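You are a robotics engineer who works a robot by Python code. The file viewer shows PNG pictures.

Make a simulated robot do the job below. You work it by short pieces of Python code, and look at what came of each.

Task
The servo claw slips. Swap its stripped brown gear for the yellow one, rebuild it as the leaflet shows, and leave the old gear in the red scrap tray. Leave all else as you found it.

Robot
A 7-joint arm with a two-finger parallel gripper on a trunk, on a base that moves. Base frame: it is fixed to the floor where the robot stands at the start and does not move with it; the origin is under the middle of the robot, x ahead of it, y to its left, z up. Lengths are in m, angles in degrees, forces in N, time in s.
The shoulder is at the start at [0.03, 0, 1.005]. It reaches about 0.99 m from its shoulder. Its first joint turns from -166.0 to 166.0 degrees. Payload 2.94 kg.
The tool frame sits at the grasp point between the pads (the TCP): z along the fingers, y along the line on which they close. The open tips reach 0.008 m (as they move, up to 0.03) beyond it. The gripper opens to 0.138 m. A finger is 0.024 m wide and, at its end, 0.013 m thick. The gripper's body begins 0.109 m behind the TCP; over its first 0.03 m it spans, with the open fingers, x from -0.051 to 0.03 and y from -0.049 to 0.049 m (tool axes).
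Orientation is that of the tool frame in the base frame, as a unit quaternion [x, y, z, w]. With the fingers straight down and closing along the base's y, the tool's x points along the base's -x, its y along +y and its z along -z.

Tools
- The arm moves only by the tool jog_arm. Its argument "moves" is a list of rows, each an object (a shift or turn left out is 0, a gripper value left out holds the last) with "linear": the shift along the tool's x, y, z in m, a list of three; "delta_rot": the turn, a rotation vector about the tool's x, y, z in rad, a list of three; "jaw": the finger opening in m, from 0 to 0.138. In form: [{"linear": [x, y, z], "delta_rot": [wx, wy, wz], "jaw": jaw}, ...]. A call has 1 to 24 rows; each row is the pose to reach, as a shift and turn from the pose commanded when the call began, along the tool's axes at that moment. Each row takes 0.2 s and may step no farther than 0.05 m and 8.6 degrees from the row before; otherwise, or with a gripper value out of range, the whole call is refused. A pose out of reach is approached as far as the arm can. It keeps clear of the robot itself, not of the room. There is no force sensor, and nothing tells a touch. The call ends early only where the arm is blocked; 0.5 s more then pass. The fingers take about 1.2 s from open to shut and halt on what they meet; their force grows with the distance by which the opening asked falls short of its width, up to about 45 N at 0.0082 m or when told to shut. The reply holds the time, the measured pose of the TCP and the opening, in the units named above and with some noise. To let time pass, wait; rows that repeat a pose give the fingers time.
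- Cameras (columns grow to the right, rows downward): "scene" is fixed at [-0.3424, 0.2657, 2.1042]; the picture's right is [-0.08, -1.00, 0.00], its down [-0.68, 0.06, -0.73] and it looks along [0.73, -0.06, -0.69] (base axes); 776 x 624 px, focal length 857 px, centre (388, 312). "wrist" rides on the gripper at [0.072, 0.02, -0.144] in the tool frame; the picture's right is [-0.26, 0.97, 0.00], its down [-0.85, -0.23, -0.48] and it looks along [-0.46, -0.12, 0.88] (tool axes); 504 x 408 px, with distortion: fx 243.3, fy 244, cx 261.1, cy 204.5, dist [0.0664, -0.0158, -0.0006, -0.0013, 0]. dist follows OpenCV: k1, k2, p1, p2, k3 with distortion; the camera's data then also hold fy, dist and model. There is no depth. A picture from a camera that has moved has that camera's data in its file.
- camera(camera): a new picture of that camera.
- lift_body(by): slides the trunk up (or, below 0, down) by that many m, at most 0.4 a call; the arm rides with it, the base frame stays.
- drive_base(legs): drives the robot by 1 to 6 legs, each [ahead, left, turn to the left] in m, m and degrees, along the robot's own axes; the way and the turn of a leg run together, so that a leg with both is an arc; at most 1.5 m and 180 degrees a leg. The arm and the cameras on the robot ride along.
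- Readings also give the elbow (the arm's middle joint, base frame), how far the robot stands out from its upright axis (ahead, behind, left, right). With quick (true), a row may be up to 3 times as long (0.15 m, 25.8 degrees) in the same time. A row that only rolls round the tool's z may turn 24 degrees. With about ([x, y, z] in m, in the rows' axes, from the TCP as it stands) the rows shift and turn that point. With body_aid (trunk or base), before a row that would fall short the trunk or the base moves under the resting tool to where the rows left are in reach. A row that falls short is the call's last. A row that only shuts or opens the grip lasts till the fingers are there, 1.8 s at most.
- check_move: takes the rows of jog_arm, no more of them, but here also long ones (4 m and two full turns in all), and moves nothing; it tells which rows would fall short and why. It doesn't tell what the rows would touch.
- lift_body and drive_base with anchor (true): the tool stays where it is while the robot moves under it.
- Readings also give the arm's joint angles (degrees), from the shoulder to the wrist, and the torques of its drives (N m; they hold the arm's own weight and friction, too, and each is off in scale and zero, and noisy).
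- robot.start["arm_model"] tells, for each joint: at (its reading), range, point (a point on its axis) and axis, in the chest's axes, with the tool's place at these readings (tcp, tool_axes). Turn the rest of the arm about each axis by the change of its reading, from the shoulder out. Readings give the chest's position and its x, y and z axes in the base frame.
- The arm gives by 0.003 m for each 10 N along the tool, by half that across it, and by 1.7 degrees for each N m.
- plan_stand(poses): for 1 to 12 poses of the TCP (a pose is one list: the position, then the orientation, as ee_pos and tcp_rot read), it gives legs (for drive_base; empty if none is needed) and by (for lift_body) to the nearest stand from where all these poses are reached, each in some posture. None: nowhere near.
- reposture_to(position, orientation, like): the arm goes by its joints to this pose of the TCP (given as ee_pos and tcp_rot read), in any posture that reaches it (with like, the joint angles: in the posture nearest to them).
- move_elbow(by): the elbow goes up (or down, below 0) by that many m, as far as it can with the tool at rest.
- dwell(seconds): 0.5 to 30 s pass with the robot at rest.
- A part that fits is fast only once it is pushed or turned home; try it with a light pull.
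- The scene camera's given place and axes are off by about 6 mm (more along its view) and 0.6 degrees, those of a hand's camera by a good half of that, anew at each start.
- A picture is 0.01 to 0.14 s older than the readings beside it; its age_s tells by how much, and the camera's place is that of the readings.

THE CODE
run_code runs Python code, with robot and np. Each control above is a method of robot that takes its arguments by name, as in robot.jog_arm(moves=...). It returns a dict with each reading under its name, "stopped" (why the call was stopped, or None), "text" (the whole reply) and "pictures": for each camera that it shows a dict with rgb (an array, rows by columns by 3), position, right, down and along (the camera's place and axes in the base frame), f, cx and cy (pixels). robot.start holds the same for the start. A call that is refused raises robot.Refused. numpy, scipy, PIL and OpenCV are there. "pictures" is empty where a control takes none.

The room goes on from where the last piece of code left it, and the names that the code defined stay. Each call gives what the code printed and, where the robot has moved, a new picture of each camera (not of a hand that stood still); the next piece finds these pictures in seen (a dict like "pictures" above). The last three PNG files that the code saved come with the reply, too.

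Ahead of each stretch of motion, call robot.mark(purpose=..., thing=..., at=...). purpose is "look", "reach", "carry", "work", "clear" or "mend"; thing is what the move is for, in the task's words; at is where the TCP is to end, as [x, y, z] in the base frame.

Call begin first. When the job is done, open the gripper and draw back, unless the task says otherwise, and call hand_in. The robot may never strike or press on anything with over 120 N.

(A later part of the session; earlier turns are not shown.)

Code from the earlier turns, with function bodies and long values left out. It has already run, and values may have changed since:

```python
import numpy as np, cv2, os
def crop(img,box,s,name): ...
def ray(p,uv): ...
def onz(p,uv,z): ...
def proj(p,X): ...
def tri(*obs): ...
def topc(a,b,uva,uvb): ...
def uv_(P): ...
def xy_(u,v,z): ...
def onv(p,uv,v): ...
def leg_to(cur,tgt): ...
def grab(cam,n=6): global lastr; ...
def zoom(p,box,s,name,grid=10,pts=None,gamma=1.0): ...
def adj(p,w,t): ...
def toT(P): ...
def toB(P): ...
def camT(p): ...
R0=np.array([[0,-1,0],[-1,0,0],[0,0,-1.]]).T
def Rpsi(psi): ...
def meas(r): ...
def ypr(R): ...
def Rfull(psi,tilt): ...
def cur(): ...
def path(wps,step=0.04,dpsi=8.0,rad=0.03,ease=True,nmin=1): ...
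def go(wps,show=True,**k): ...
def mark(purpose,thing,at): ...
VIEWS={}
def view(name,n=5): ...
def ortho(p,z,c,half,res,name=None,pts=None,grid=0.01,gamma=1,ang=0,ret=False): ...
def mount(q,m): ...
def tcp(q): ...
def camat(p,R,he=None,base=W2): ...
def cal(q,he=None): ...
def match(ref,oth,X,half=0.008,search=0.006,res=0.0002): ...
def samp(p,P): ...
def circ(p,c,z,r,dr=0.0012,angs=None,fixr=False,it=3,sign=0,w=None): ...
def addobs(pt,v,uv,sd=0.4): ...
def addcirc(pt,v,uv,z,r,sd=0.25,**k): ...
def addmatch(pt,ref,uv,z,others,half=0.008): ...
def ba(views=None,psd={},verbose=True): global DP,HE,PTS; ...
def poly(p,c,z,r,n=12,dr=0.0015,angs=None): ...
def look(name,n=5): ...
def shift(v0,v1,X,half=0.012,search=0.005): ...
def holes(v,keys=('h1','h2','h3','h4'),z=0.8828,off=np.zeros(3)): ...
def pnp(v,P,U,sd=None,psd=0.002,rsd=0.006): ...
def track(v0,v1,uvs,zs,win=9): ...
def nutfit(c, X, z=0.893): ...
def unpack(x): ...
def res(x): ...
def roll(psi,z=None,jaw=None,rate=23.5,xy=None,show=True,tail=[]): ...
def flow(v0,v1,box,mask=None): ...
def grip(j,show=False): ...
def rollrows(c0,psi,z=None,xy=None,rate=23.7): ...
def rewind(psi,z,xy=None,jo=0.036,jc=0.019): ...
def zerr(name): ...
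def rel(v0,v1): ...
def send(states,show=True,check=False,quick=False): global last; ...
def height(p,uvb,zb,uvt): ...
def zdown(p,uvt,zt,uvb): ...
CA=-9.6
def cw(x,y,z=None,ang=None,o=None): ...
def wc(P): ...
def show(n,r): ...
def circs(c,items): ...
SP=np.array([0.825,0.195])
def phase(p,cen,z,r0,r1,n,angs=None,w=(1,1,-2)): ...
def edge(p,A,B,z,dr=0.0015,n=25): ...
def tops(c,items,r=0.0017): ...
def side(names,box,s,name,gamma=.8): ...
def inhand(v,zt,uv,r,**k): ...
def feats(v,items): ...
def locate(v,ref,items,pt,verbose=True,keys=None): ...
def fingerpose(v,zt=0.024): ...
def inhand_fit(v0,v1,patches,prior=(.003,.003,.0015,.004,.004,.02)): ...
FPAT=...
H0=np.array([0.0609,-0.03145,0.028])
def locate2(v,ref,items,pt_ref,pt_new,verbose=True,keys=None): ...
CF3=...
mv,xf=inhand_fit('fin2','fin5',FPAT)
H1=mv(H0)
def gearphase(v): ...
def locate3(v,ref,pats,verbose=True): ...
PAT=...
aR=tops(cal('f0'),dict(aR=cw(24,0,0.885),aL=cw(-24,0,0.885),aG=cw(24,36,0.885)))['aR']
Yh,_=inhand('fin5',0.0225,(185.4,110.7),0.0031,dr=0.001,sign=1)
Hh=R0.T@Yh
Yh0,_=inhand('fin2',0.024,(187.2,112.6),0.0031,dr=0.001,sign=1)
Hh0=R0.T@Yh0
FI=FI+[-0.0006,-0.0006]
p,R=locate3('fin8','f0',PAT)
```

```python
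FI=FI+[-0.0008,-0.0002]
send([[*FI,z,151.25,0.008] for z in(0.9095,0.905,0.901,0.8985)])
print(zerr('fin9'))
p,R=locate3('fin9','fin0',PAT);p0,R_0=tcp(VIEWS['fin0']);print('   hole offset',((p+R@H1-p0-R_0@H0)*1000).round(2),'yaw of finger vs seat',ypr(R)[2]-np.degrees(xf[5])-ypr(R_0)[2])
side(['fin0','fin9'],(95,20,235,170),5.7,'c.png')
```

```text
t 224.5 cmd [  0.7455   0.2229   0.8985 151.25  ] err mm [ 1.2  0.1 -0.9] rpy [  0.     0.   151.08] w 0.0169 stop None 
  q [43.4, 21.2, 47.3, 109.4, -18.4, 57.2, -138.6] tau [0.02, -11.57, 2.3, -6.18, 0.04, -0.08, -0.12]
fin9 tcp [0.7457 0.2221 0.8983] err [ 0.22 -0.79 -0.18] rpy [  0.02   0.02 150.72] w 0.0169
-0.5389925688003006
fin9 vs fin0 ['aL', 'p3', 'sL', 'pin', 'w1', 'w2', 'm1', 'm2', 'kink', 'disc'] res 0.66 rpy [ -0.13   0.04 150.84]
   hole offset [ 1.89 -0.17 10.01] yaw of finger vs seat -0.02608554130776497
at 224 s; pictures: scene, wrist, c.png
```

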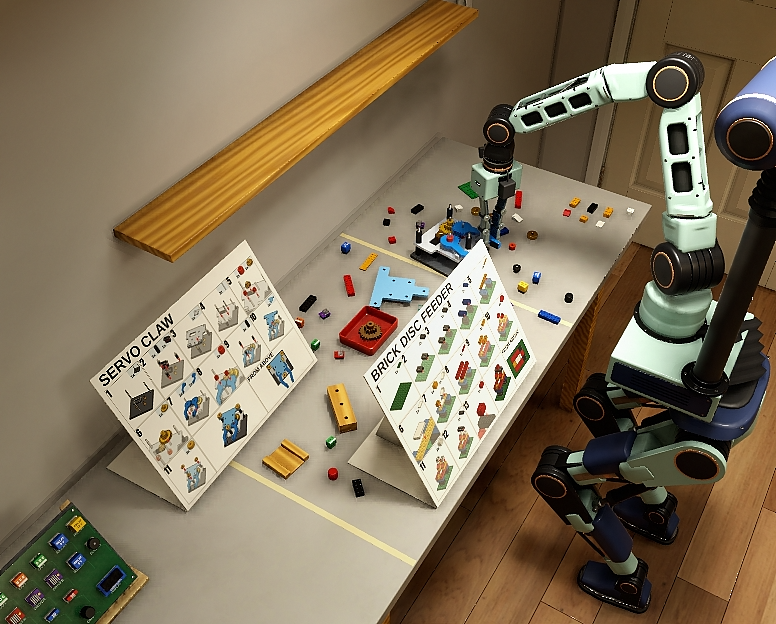

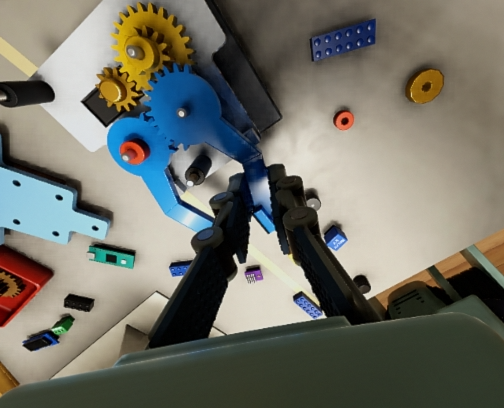

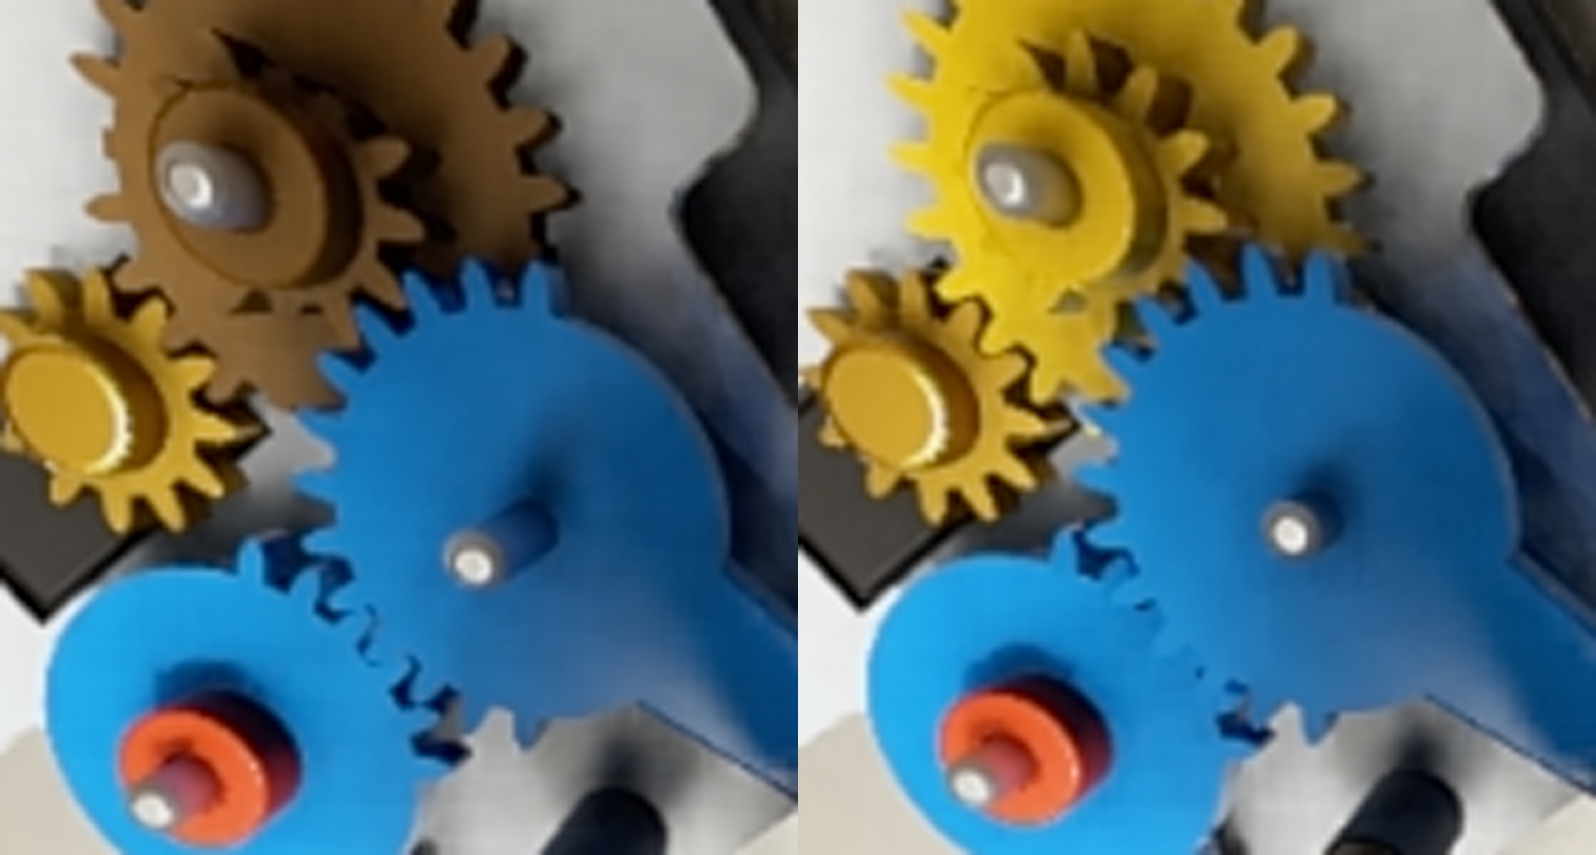

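```python
print(tops(cal('fin9'),dict(aR=cw(25,-0.5,0.885),aL=cw(-24,0,0.885),aG=cw(24,35.5,0.885))))
FI=FI+[-0.0012,0.0002]
send([[*FI,z,151.25,0.008] for z in(0.898,0.8965,0.895,0.8932)])
print(zerr('fin10'))
p,R=locate3('fin10','fin0',PAT);print('   hole offset',((p+R@H1-p0-R_0@H0)*1000).round(2),'yaw of finger vs seat',ypr(R)[2]-np.degrees(xf[5])-ypr(R_0)[2])
inhand_fit('fin9','fin10',FPAT[7:])
side(['fin0','fin10'],(95,20,235,170),5.7,'c.png')
```

```text
aR [0.7492 0.2922 0.885 ] [24.78 -0.93] d 4.83 0.13 0.98
aL [0.7001 0.3003 0.885 ] [-24.97  -1.07] d 3.41 0.04 1.0
aG [0.7541 0.3281 0.885 ] [23.64 35.33] d 3.18 0.06 1.0
{'aR': array([0.7492, 0.2922, 0.885 ]), 'aL': array([0.7001, 0.3003, 0.885 ]), 'aG': array([0.7541, 0.3281, 0.885 ])}
t 225.6 cmd [  0.7443   0.2231   0.8932 151.25  ] err mm [ 0.4  0.1 -0.8] rpy [ -0.09   0.14 151.32] w 0.0169 stop None 
  q [42.9, 21.6, 47.0, 109.9, -19.0, 56.5, -138.2] tau [-0.75, -11.45, 2.73, -6.7, 0.16, -0.06, -0.15]
fin10 tcp [0.7453 0.2217 0.8922] err [ 0.95 -1.46 -1.05] rpy [  0.05   0.02 151.15] w 0.0169
-0.9238064374028632
fin10 vs fin0 ['aL', 'p3', 'sL', 'pin', 'w1', 'w2', 'm1', 'm2', 'b1', 'kink', 'disc'] res 2.05 rpy [  0.02  -0.07 151.14]
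   hole offset [0.12 0.03 4.01] yaw of finger vs seat 0.2702875166201011
shift mm [ 0.14  0.02 -0.2 ] [0.08 0.06 0.19] rot deg [-0.05 -0.04 -0.06] [0.23 0.22 0.09] res 0.37
at 226 s; pictures: scene, wrist, c.png
```

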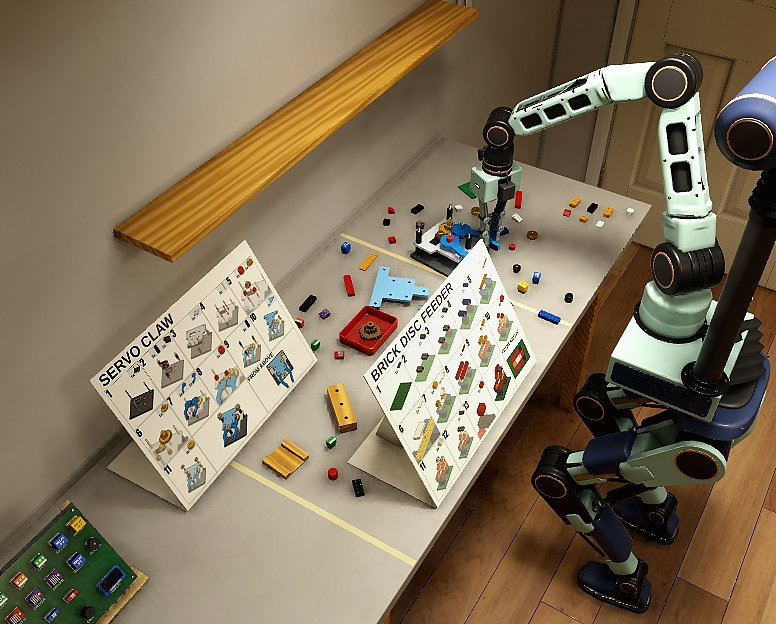

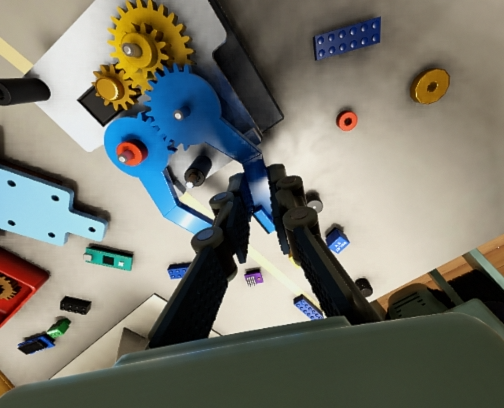

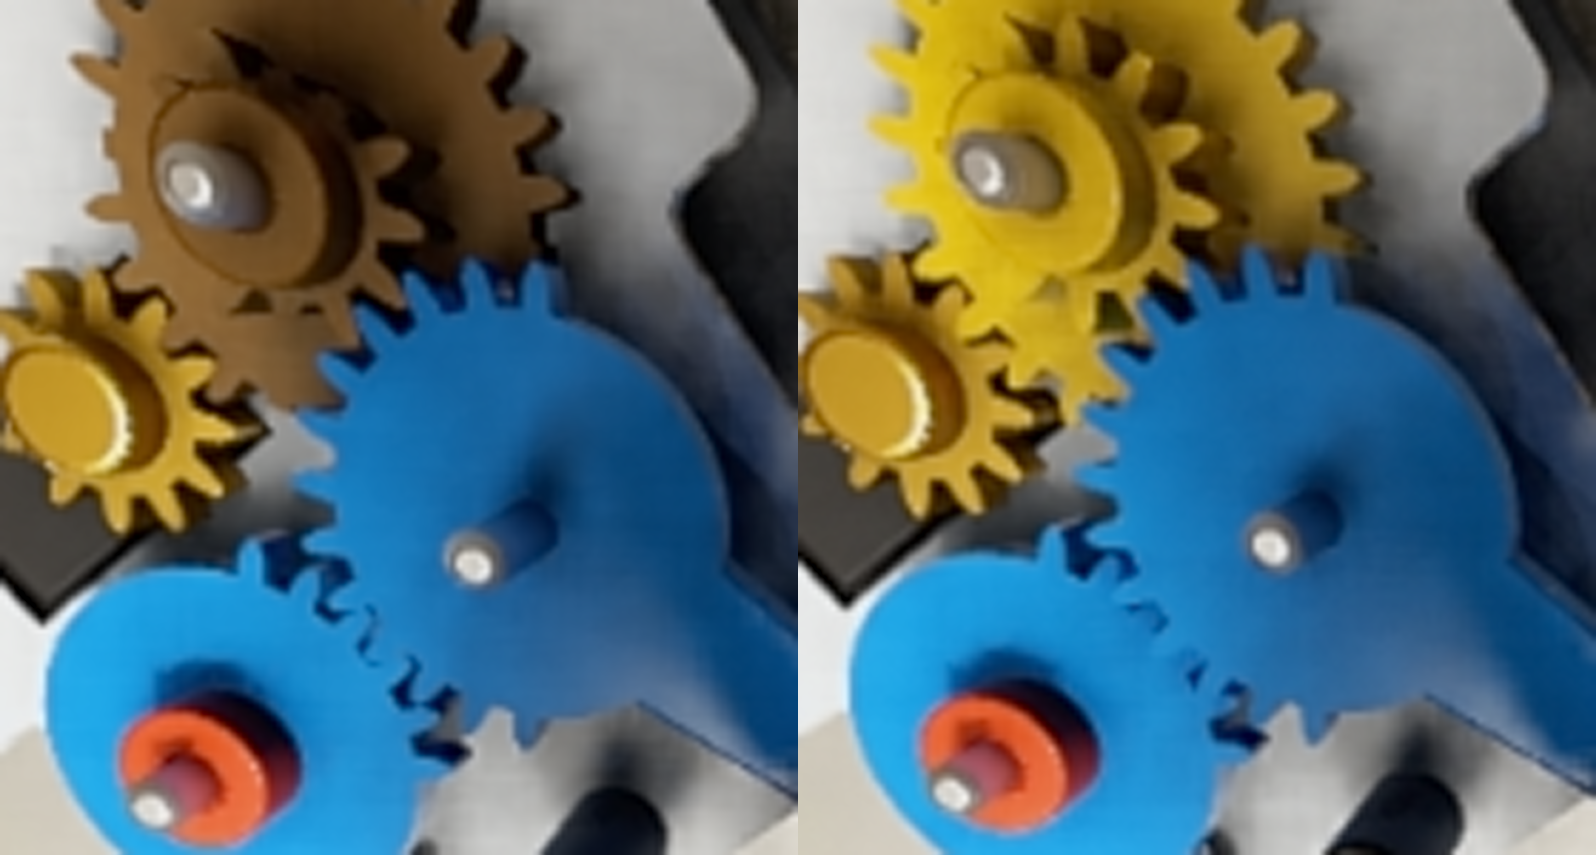

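```python
send([[*FI,z,151.25,0.008] for z in(0.8912,0.8892,0.8876)])
print(zerr('fin11'))
p,R=locate3('fin11','fin0',PAT);print('   hole offset',((p+R@H1-p0-R_0@H0)*1000).round(2),'yaw of finger vs seat',ypr(R)[2]-np.degrees(xf[5])-ypr(R_0)[2])
side(['fin0','fin11'],(95,20,235,170),5.7,'c.png')
```

```text
t 226.4 cmd [  0.7443   0.2231   0.8876 151.25  ] err mm [ 0.3 -0.8 -0.4] rpy [ -0.09   0.14 151.32] w 0.0169 stop None 
  q [42.6, 22.0, 46.8, 110.3, -19.5, 55.7, -137.9] tau [-0.31, -10.86, 2.59, -6.04, 0.19, -0.26, -0.22]
fin11 tcp [0.7443 0.2232 0.8889] err [-0.04  0.05  1.34] rpy [ -0.12   0.02 151.22] w 0.0169
0.4697813892164948
fin11 vs fin0 ['aL', 'p3', 'sL', 'pin', 'w1', 'w2', 'm1', 'm2', 'b1', 'kink', 'disc'] res 3.32 rpy [ -0.25  -0.15 151.07]
   hole offset [ 0.22 -0.19 -0.31] yaw of finger vs seat 0.20192629137241624
at 226 s; pictures: scene, wrist, c.png
```

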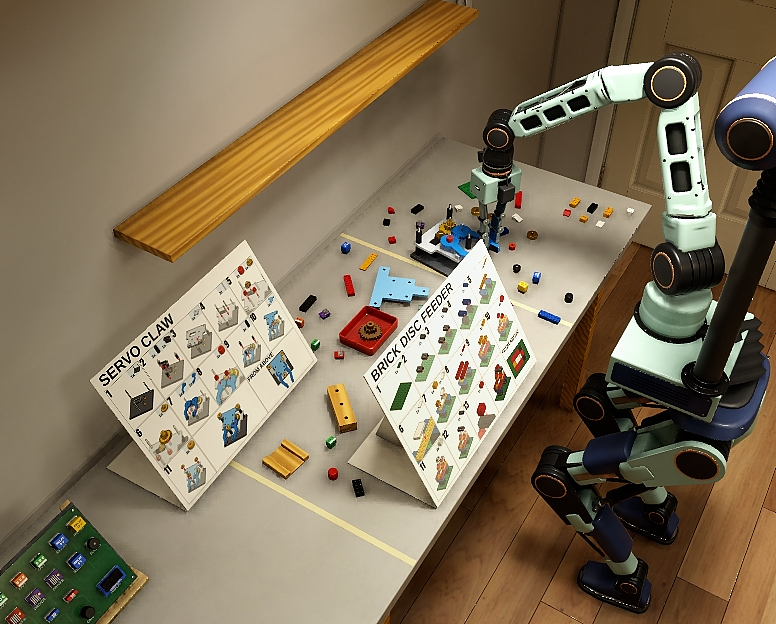

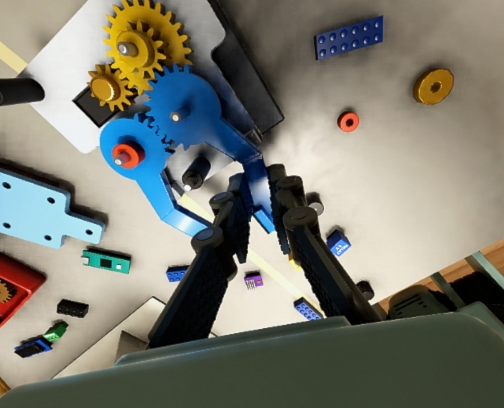

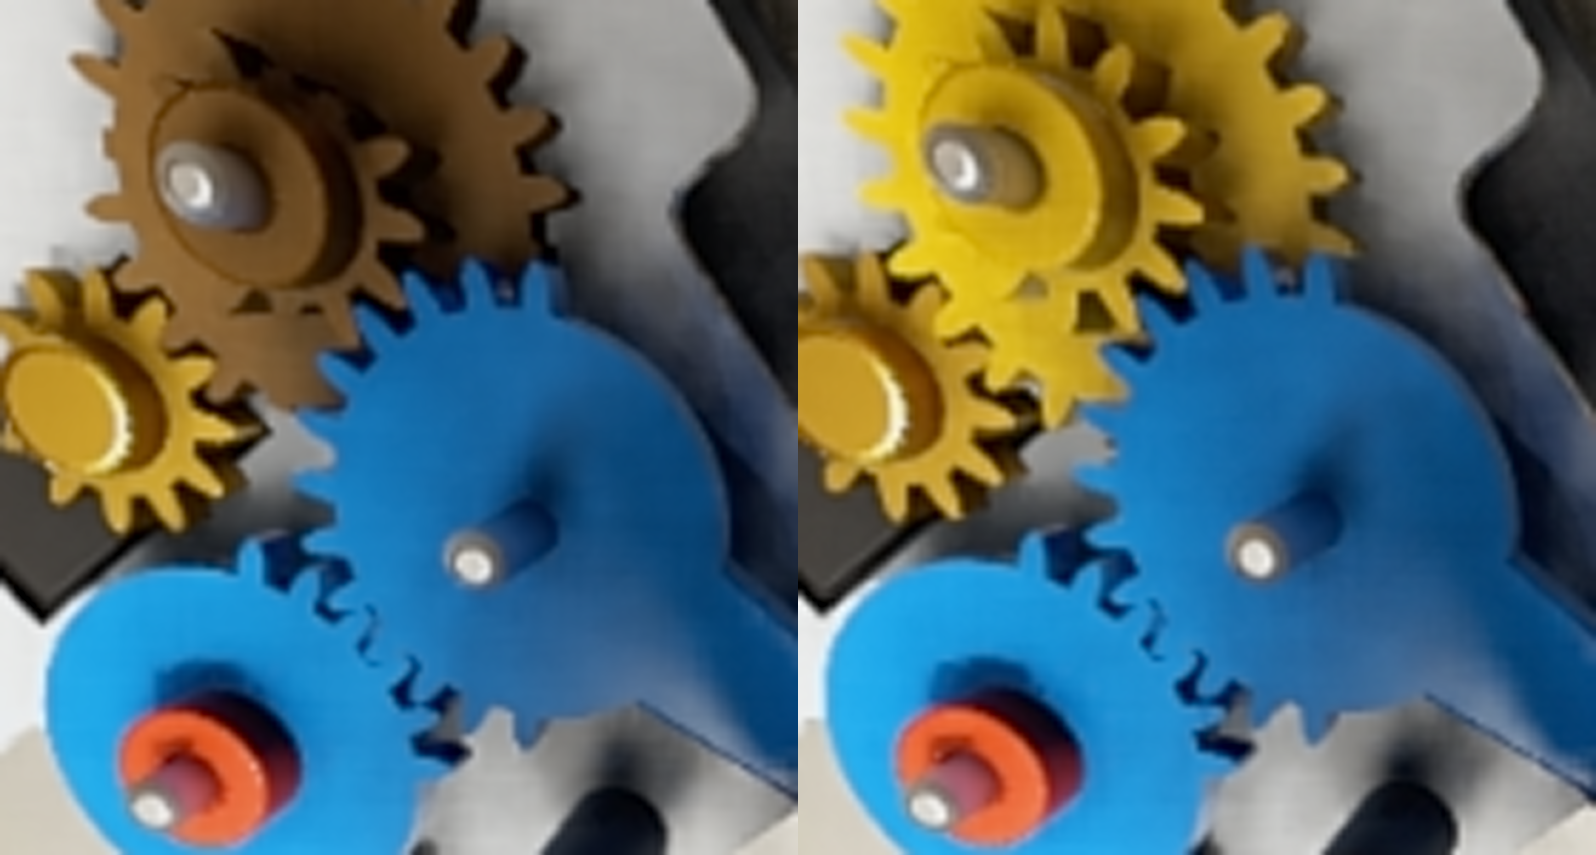

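```python
mark('clear','right claw finger',[*FI,0.925])
send([[*FI,0.888,151.25,0.024]],show=False)
c=look('fin12');print('finger',flow('fin11','fin12',(150,60,225,110)),'left',flow('fin11','fin12',(102,120,150,180)),'tip',flow('fin11','fin12',(255,205,270,234)))
SPx=circ(cal('sp4'),onz(cal('sp4'),(259.5,188),0.808),0.808,0.0032,dr=0.001,sign=1)[0];print(SPx, tcp(VIEWS['sp4'])[0])
mark('reach','red spacer',[*SP,0.831])
st=path([[*FI,0.90,151.25,0.024],[*FI,0.935,151.25,0.024],[0.815,0.198,0.935,20,0.028],[*SP,0.86,-9.6,0.028]],step=0.022,dpsi=15,rad=0.012)
send(st+[st[-1]],quick=True)
c=look('sp5');p,R=tcp(VIEWS['sp5'])
X=circ(c,SPx,0.808,0.0032,dr=0.0012,sign=1);print(X,(X[0]-p)*1000)
```

```text
fin12 tcp [0.7446 0.2226 0.8872] err [ 0.26 -0.54 -0.85] rpy [ -0.09   0.09 151.19] w 0.0234
finger [ 0.444 -1.779] left [-0.375 -0.871] tip [-0.144 -0.15 ]
[0.8258 0.1953 0.808 ] [0.8262 0.1942 0.8314]
t 230.6 cmd [ 0.825  0.195  0.86  -9.6  ] err mm [0.8 0.  0.5] rpy [ 0.11 -0.04 -9.44] w 0.0266 stop None 
  q [32.1, 17.7, 19.7, 114.8, -7.9, 48.7, 1.7] tau [0.36, -13.17, 0.84, -5.8, -0.01, -0.06, -0.12]
sp5 tcp [0.8241 0.1941 0.8612] err [-0.91 -0.87  1.16] rpy [ 0.1  -0.08 -9.59] w 0.0266
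(array([0.8246, 0.194 , 0.808 ]), np.float64(0.003558626954453195), np.float64(6.770628450356486e-05), np.float64(1.0)) [  0.536   -0.1078 -53.1579]
at 231 s; pictures: scene, wrist
```

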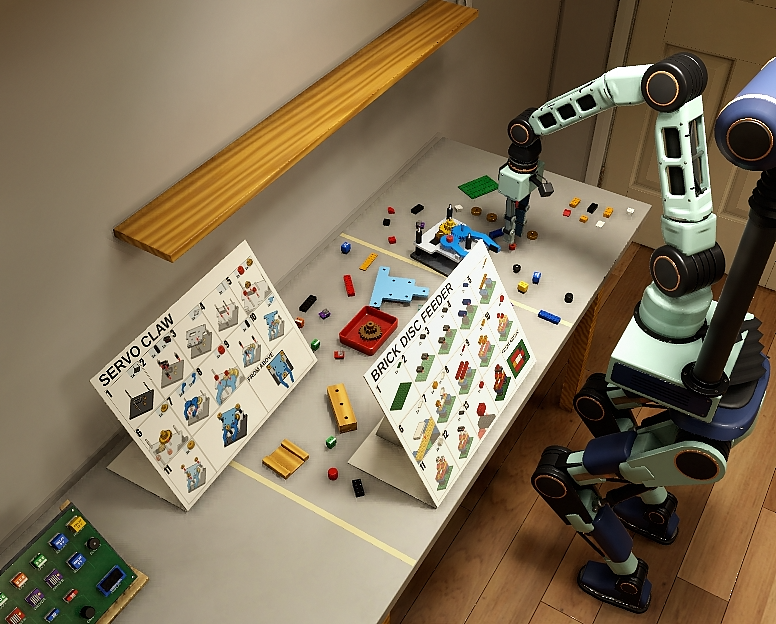

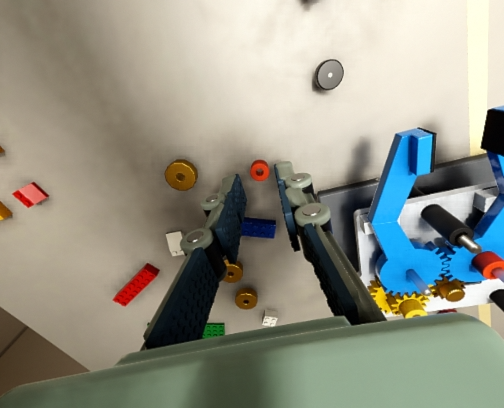

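```python
send([[*SP,0.851,-9.6,0.027],[*SP,0.838,-9.6,0.026],[*SP,0.8308,-9.6,0.025],[*SP,0.8308,-9.6,0.011]])
c=look('sp6',8)
Ys0,_=inhand('sp2',0.0229,(259.8,188),0.0032,dr=0.001);Ys,_=inhand('sp6',0.0229,(259.8,188),0.0032,dr=0.001)
SR=np.array([0.7484,0.2928])
mark('carry','red spacer',[*SR,0.898])
go([[*SP,0.90],[0.80,0.225,0.94],[*SR,0.942],[*SR,0.9235]],step=0.025,rad=0.02,show=False)
send([cur()])
c=look('sp7',8)
side(['sp2','sp7'],(195,100,335,235),5.7,'c.png')
zoom(cal('sp5'),(350,110,504,320),6,'a.png',10,gamma=.8)
```

```text
t 232.2 cmd [ 0.825   0.195   0.8308 -9.6   ] err mm [ 1.   0.8 -0.5] rpy [ 0.11 -0.04 -9.44] w 0.0162 stop None 
  q [31.1, 20.8, 18.6, 116.3, -9.5, 44.3, 3.0] tau [0.35, -13.87, 1.11, -5.52, 0.11, 0.07, -0.14]
sp6 tcp [0.825  0.1949 0.8301] err [ 0.02 -0.08 -0.67] rpy [ 0.16 -0.08 -9.6 ] w 0.0162
sp2 in hand [-1.89 -0.13 22.9 ] d 6.64 0.06 1.0 [259.93 188.45]
sp6 in hand [-0.2  -0.34 22.9 ] d 6.26 0.15 1.0 [259.07 186.52]
t 234.9 cmd [ 0.7484  0.2928  0.9235 -9.6   ] err mm [-0.6 -2.4 -1.1] rpy [ 0.11 -0.04 -9.44] w 0.0162 stop None 
  q [19.8, 24.7, 21.2, 93.1, -9.8, 63.9, 13.7] tau [0.45, -15.45, 1.59, -7.24, 0.07, 0.09, -0.09]
sp7 tcp [0.7477 0.2905 0.9225] err [-0.68 -2.32 -1.01] rpy [ 0.05 -0.09 -9.69] w 0.0162
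at 235 s; pictures: scene, wrist, c.png, a.png
```

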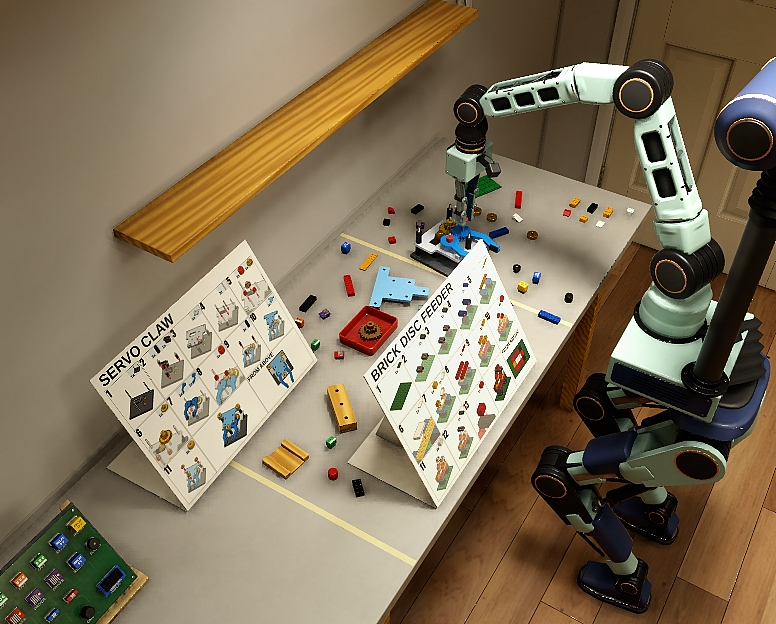

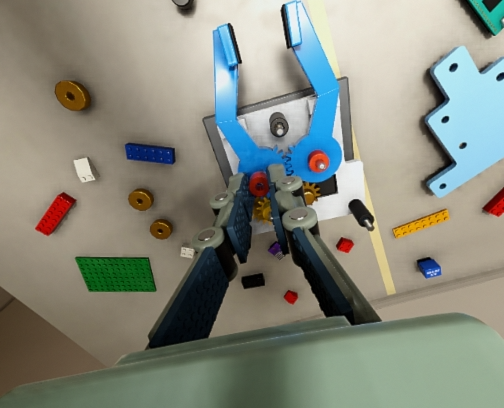

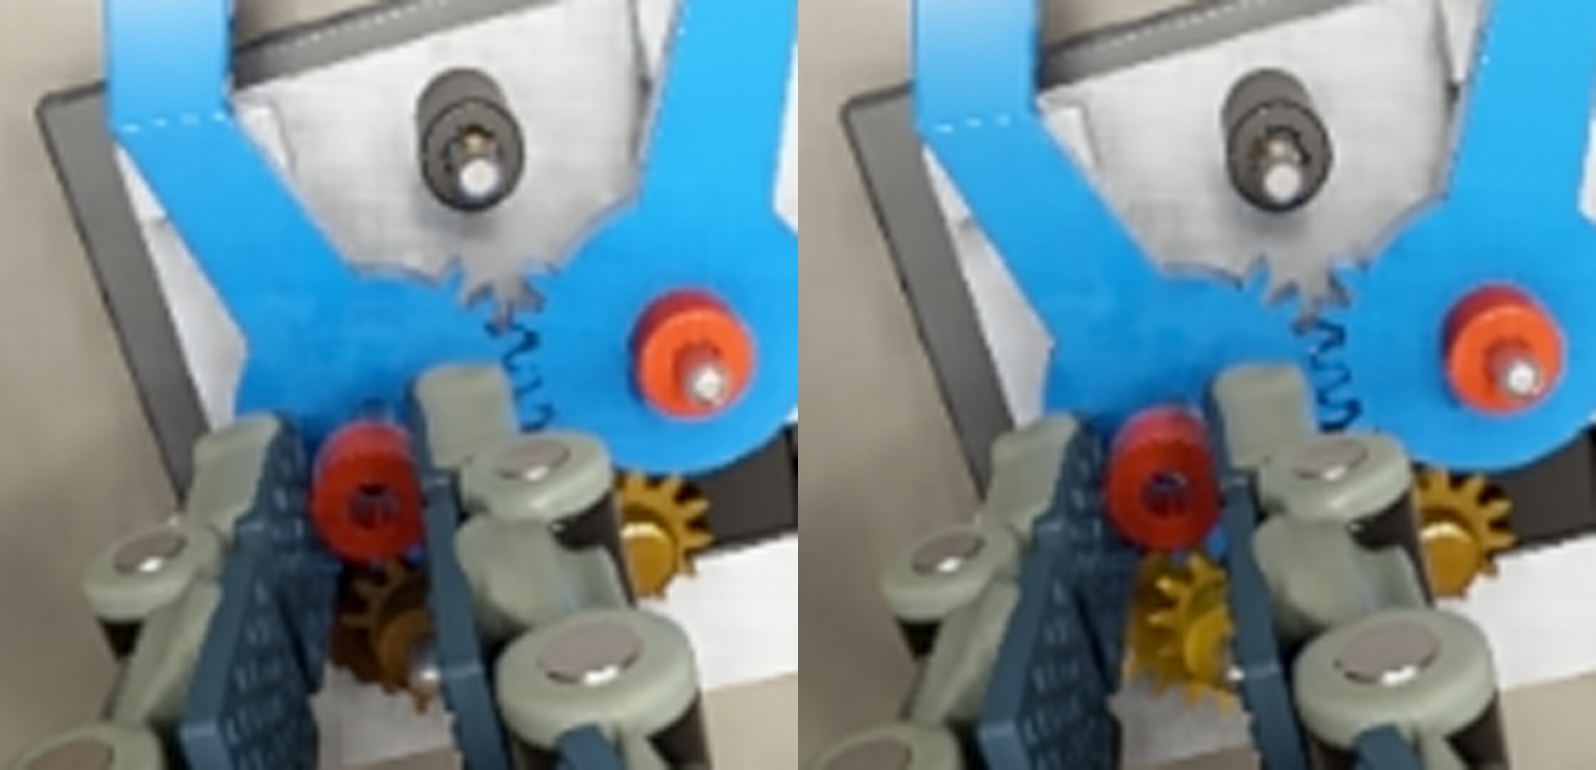

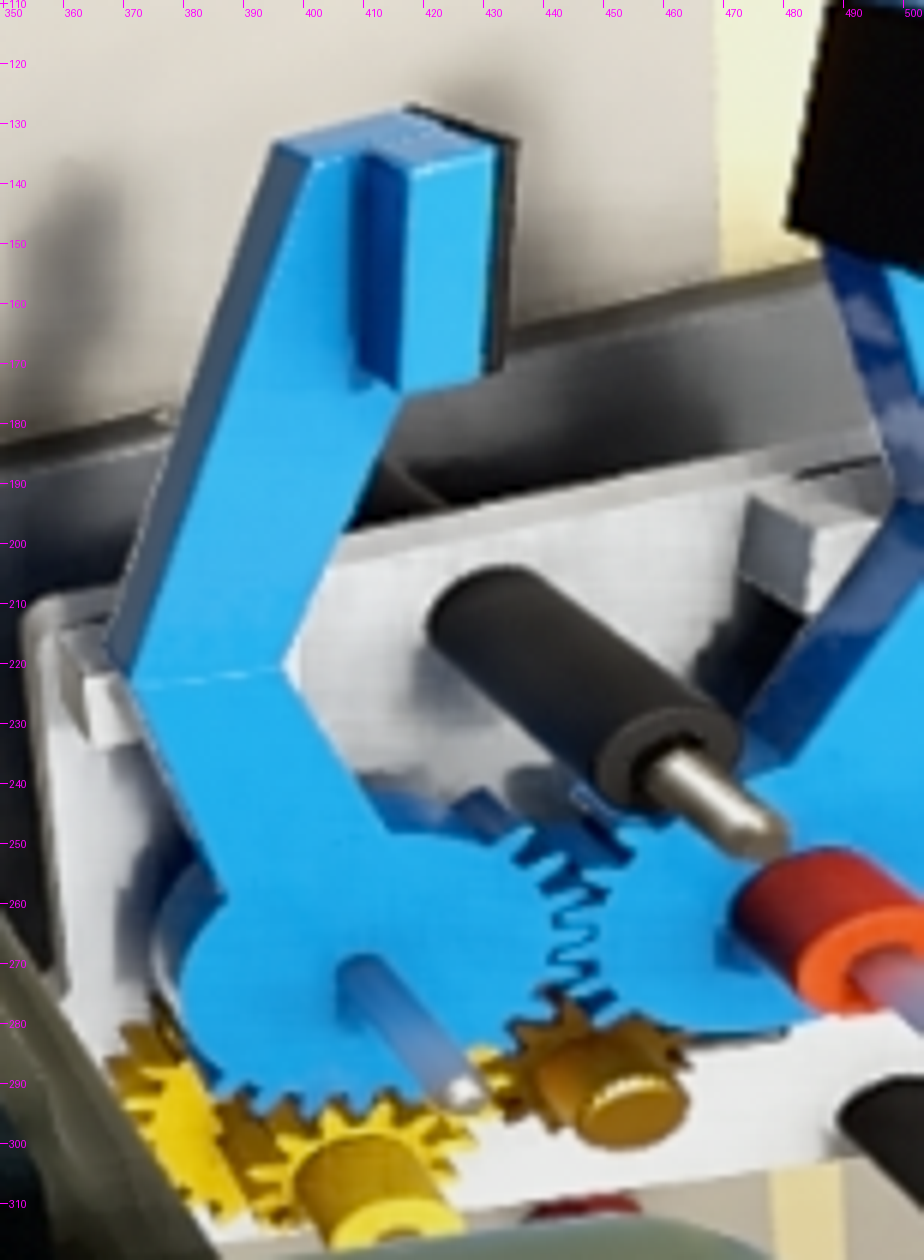

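```python
PAT2=dict(aL=(cw(-24,0,0.885),.003),p3=(cw(0,-36,0.889),.003),sL=(cw(-24,0,0.876),.008),b3=(cw(0,-36,0.8768),.008),kink=(cw(-47.5,-49,0.8657),.005),kinkR=(cw(47.2,-49.3,0.8657),.005),rootR=(cw(20.6,-21.7,0.8657),.004),rootR2=(cw(38.3,-15.4,0.8657),.004),rootL=(cw(-38.3,-15.4,0.8657),.004),b1=(cw(-58,63.5,0.880),.009))
t=tops(cal('sp0'),dict(aR=cw(23.8,-1.2,0.885),aL=cw(-24,-1,0.885)))
sR0=circ(cal('sp0'),cw(24,-1),0.876,0.0079,dr=.001)[0];print(sR0,wc(sR0))
Hs=R0.T@Ys;Hs0=R0.T@Ys0
for v,h in(('sp1',Hs0),('sp2',Hs0),('sp7',Hs)):
    p,R=locate3(v,'sp0',PAT2);print('   hole - axle',((p+R@h-sR0)*1000).round(2))
```

```text
aR [0.7482 0.2916 0.885 ] [23.87 -1.63] d 3.49 0.08 1.0
aL [0.701  0.2998 0.885 ] [-23.99  -1.43] d 3.28 0.06 1.0
[0.7482 0.2919 0.876 ] [23.831  -1.3702]
sp1 vs sp0 ['aL', 'p3', 'sL', 'b3', 'kink', 'kinkR', 'rootR', 'rootL', 'b1'] res 0.74 rpy [-0.17 -0.15 -9.84]
   hole - axle [-0.34  0.82 -1.43]
sp2 vs sp0 ['aL', 'p3', 'sL', 'b3', 'kink', 'kinkR', 'rootR', 'rootR2', 'rootL', 'b1'] res 0.95 rpy [ 0.09 -0.58 -9.79]
   hole - axle [-1.03 -0.17 22.66]
sp7 vs sp0 ['aL', 'p3', 'sL', 'b3', 'kink', 'kinkR', 'rootR', 'rootR2', 'rootL', 'b1'] res 4.3 rpy [ 0.17 -0.44 -9.64]
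   hole - axle [-0.04 -2.49 23.79]
at 235 s; pictures: none, as the robot has not moved
```

```python
SI=SR+[0.0,0.0023]
send([[*SI,0.9225,-9.6,0.011],[*SI,0.9215,-9.6,0.011]])
c=look('sp8',8)
p,R=locate3('sp8','sp0',PAT2);print('   hole - axle',((p+R@Hs-sR0)*1000).round(2))
inhand('sp8',0.0229,(259.1,186.5),0.0032,dr=0.001);pass
```

```text
t 235.7 cmd [ 0.7484  0.2951  0.9215 -9.6   ] err mm [-1.  -3.5 -1.8] rpy [ 0.11 -0.04 -9.44] w 0.0162 stop None 
  q [19.6, 25.3, 21.1, 92.5, -10.0, 64.0, 13.8] tau [0.25, -15.84, 1.31, -6.61, 0.06, -0.06, -0.1]
sp8 tcp [0.7473 0.2922 0.923 ] err [-1.06 -2.87  1.47] rpy [ 0.12 -0.06 -9.63] w 0.0162
sp8 vs sp0 ['aL', 'p3', 'sL', 'b3', 'kink', 'kinkR', 'rootR', 'rootR2', 'rootL', 'b1'] res 4.2 rpy [ 0.33 -0.76 -9.62]
   hole - axle [-0.36  0.58 22.61]
sp8 in hand [-0.15 -0.19 22.9 ] d 6.59 0.09 1.0 [259.25 186.41]
at 236 s; pictures: scene, wrist
```

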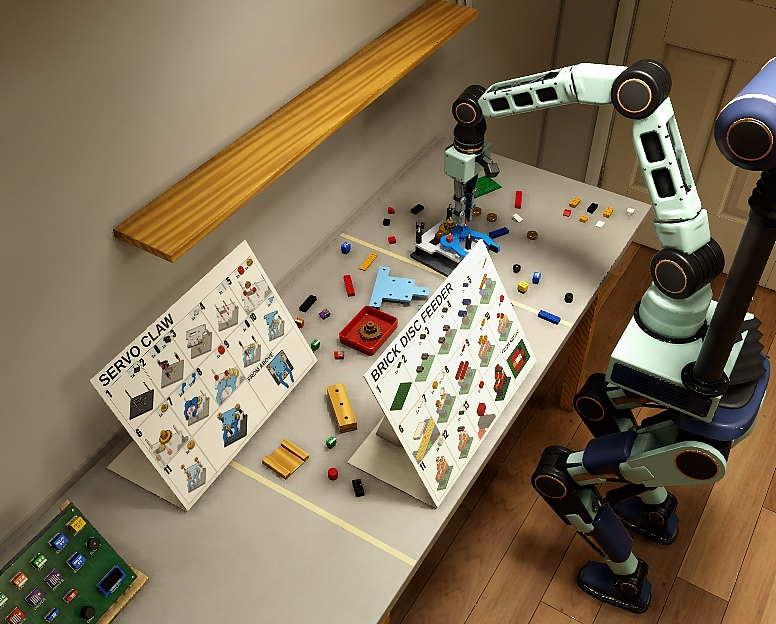

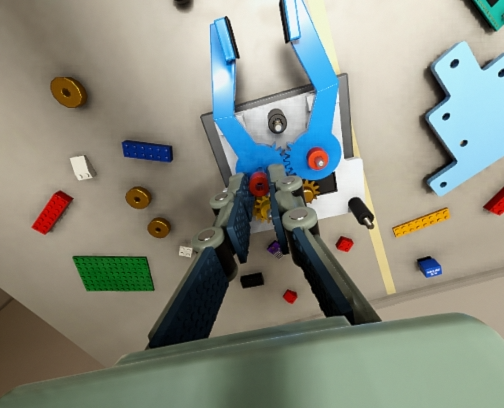

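```python
rig={k:PAT2[k] for k in('aL','p3','sL','b3','b1')};rig['base1']=(cw(-70,-50,0.805),.006);rig['base2']=(cw(70,-50,0.805),.006)
p,R=locate3('sp8','sp0',rig);print('   hole - axle',((p+R@Hs-sR0)*1000).round(2))
q=camat(p,R,base=VIEWS['sp8'])
al=dict(PAT2);al.update(rig);al['tipR']=(cw(22,-100,0.876),.006);al['tipL']=(cw(-22,-82,0.876),.005)
for k,(X,h) in al.items():
    m,s=match(cal('sp0'),q,np.array(X),h,0.004,res=0.0001)
    if m is not None:print(k,(wc(onz(q,m,X[2]))-wc(X)).round(2),round(float(s),2))
```

```text
sp8 vs sp0 ['aL', 'p3', 'sL', 'b3', 'b1', 'base1', 'base2'] res 3.2 rpy [-0.09  0.02 -9.65]
   hole - axle [-0.31  0.62 21.56]
aL [-1.34 -0.45] 0.96
p3 [0.34 0.18] 0.99
sL [-1.2  -0.52] 0.98
b3 [ 0.   -0.07] 0.95
kink [-0.32  1.89] 0.96
kinkR [-0.41 -0.34] 0.98
rootR [-0.65 -0.85] 0.99
rootR2 [-0.9  -0.51] 0.99
rootL [-0.82 -0.51] 1.0
b1 [ 0.24 -0.01] 0.98
base1 [-0.04  0.07] 0.99
base2 [0.13 0.08] 0.99
tipR [ 0.27 -0.55] 0.99
tipL [-0.98 -0.58] 0.99
at 236 s; pictures: none, as the robot has not moved
```

```python
SI=SI+[-0.0006,-0.0012]
send([[*SI,z,-9.6,0.011] for z in(0.9200,0.918,0.916,0.914)])
print(zerr('sp9'))
p,R=locate3('sp9','sp0',rig);print('   hole - old axle',((p+R@Hs-sR0)*1000).round(2))
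inhand('sp9',0.0229,(259.1,186.5),0.0032,dr=0.001)
zoom(cal('sp9'),(200,110,340,240),8,'c.png',10,gamma=.7)
```

```text
t 236.7 cmd [ 0.7478  0.2939  0.914  -9.6   ] err mm [ 0.2 -0.6  0.8] rpy [ 0.    0.   -9.44] w 0.0162 stop None 
  q [21.2, 26.1, 23.2, 93.0, -11.3, 63.2, 14.8] tau [0.58, -15.59, 1.47, -7.27, 0.1, -0.04, -0.15]
sp9 tcp [0.747  0.295  0.9143] err [-0.8   1.08  0.3 ] rpy [ 0.04 -0.13 -9.57] w 0.0162
0.5494663770786445
sp9 vs sp0 ['aL', 'p3', 'sL', 'b3', 'b1', 'base1', 'base2'] res 3.4 rpy [-0.08 -0.01 -9.64]
   hole - old axle [ 0.43  0.96 14.64]
sp9 in hand [-0.1 -0.2 22.9] d 6.7 0.05 1.0 [259.21 186.35]
at 237 s; pictures: scene, wrist, c.png
```

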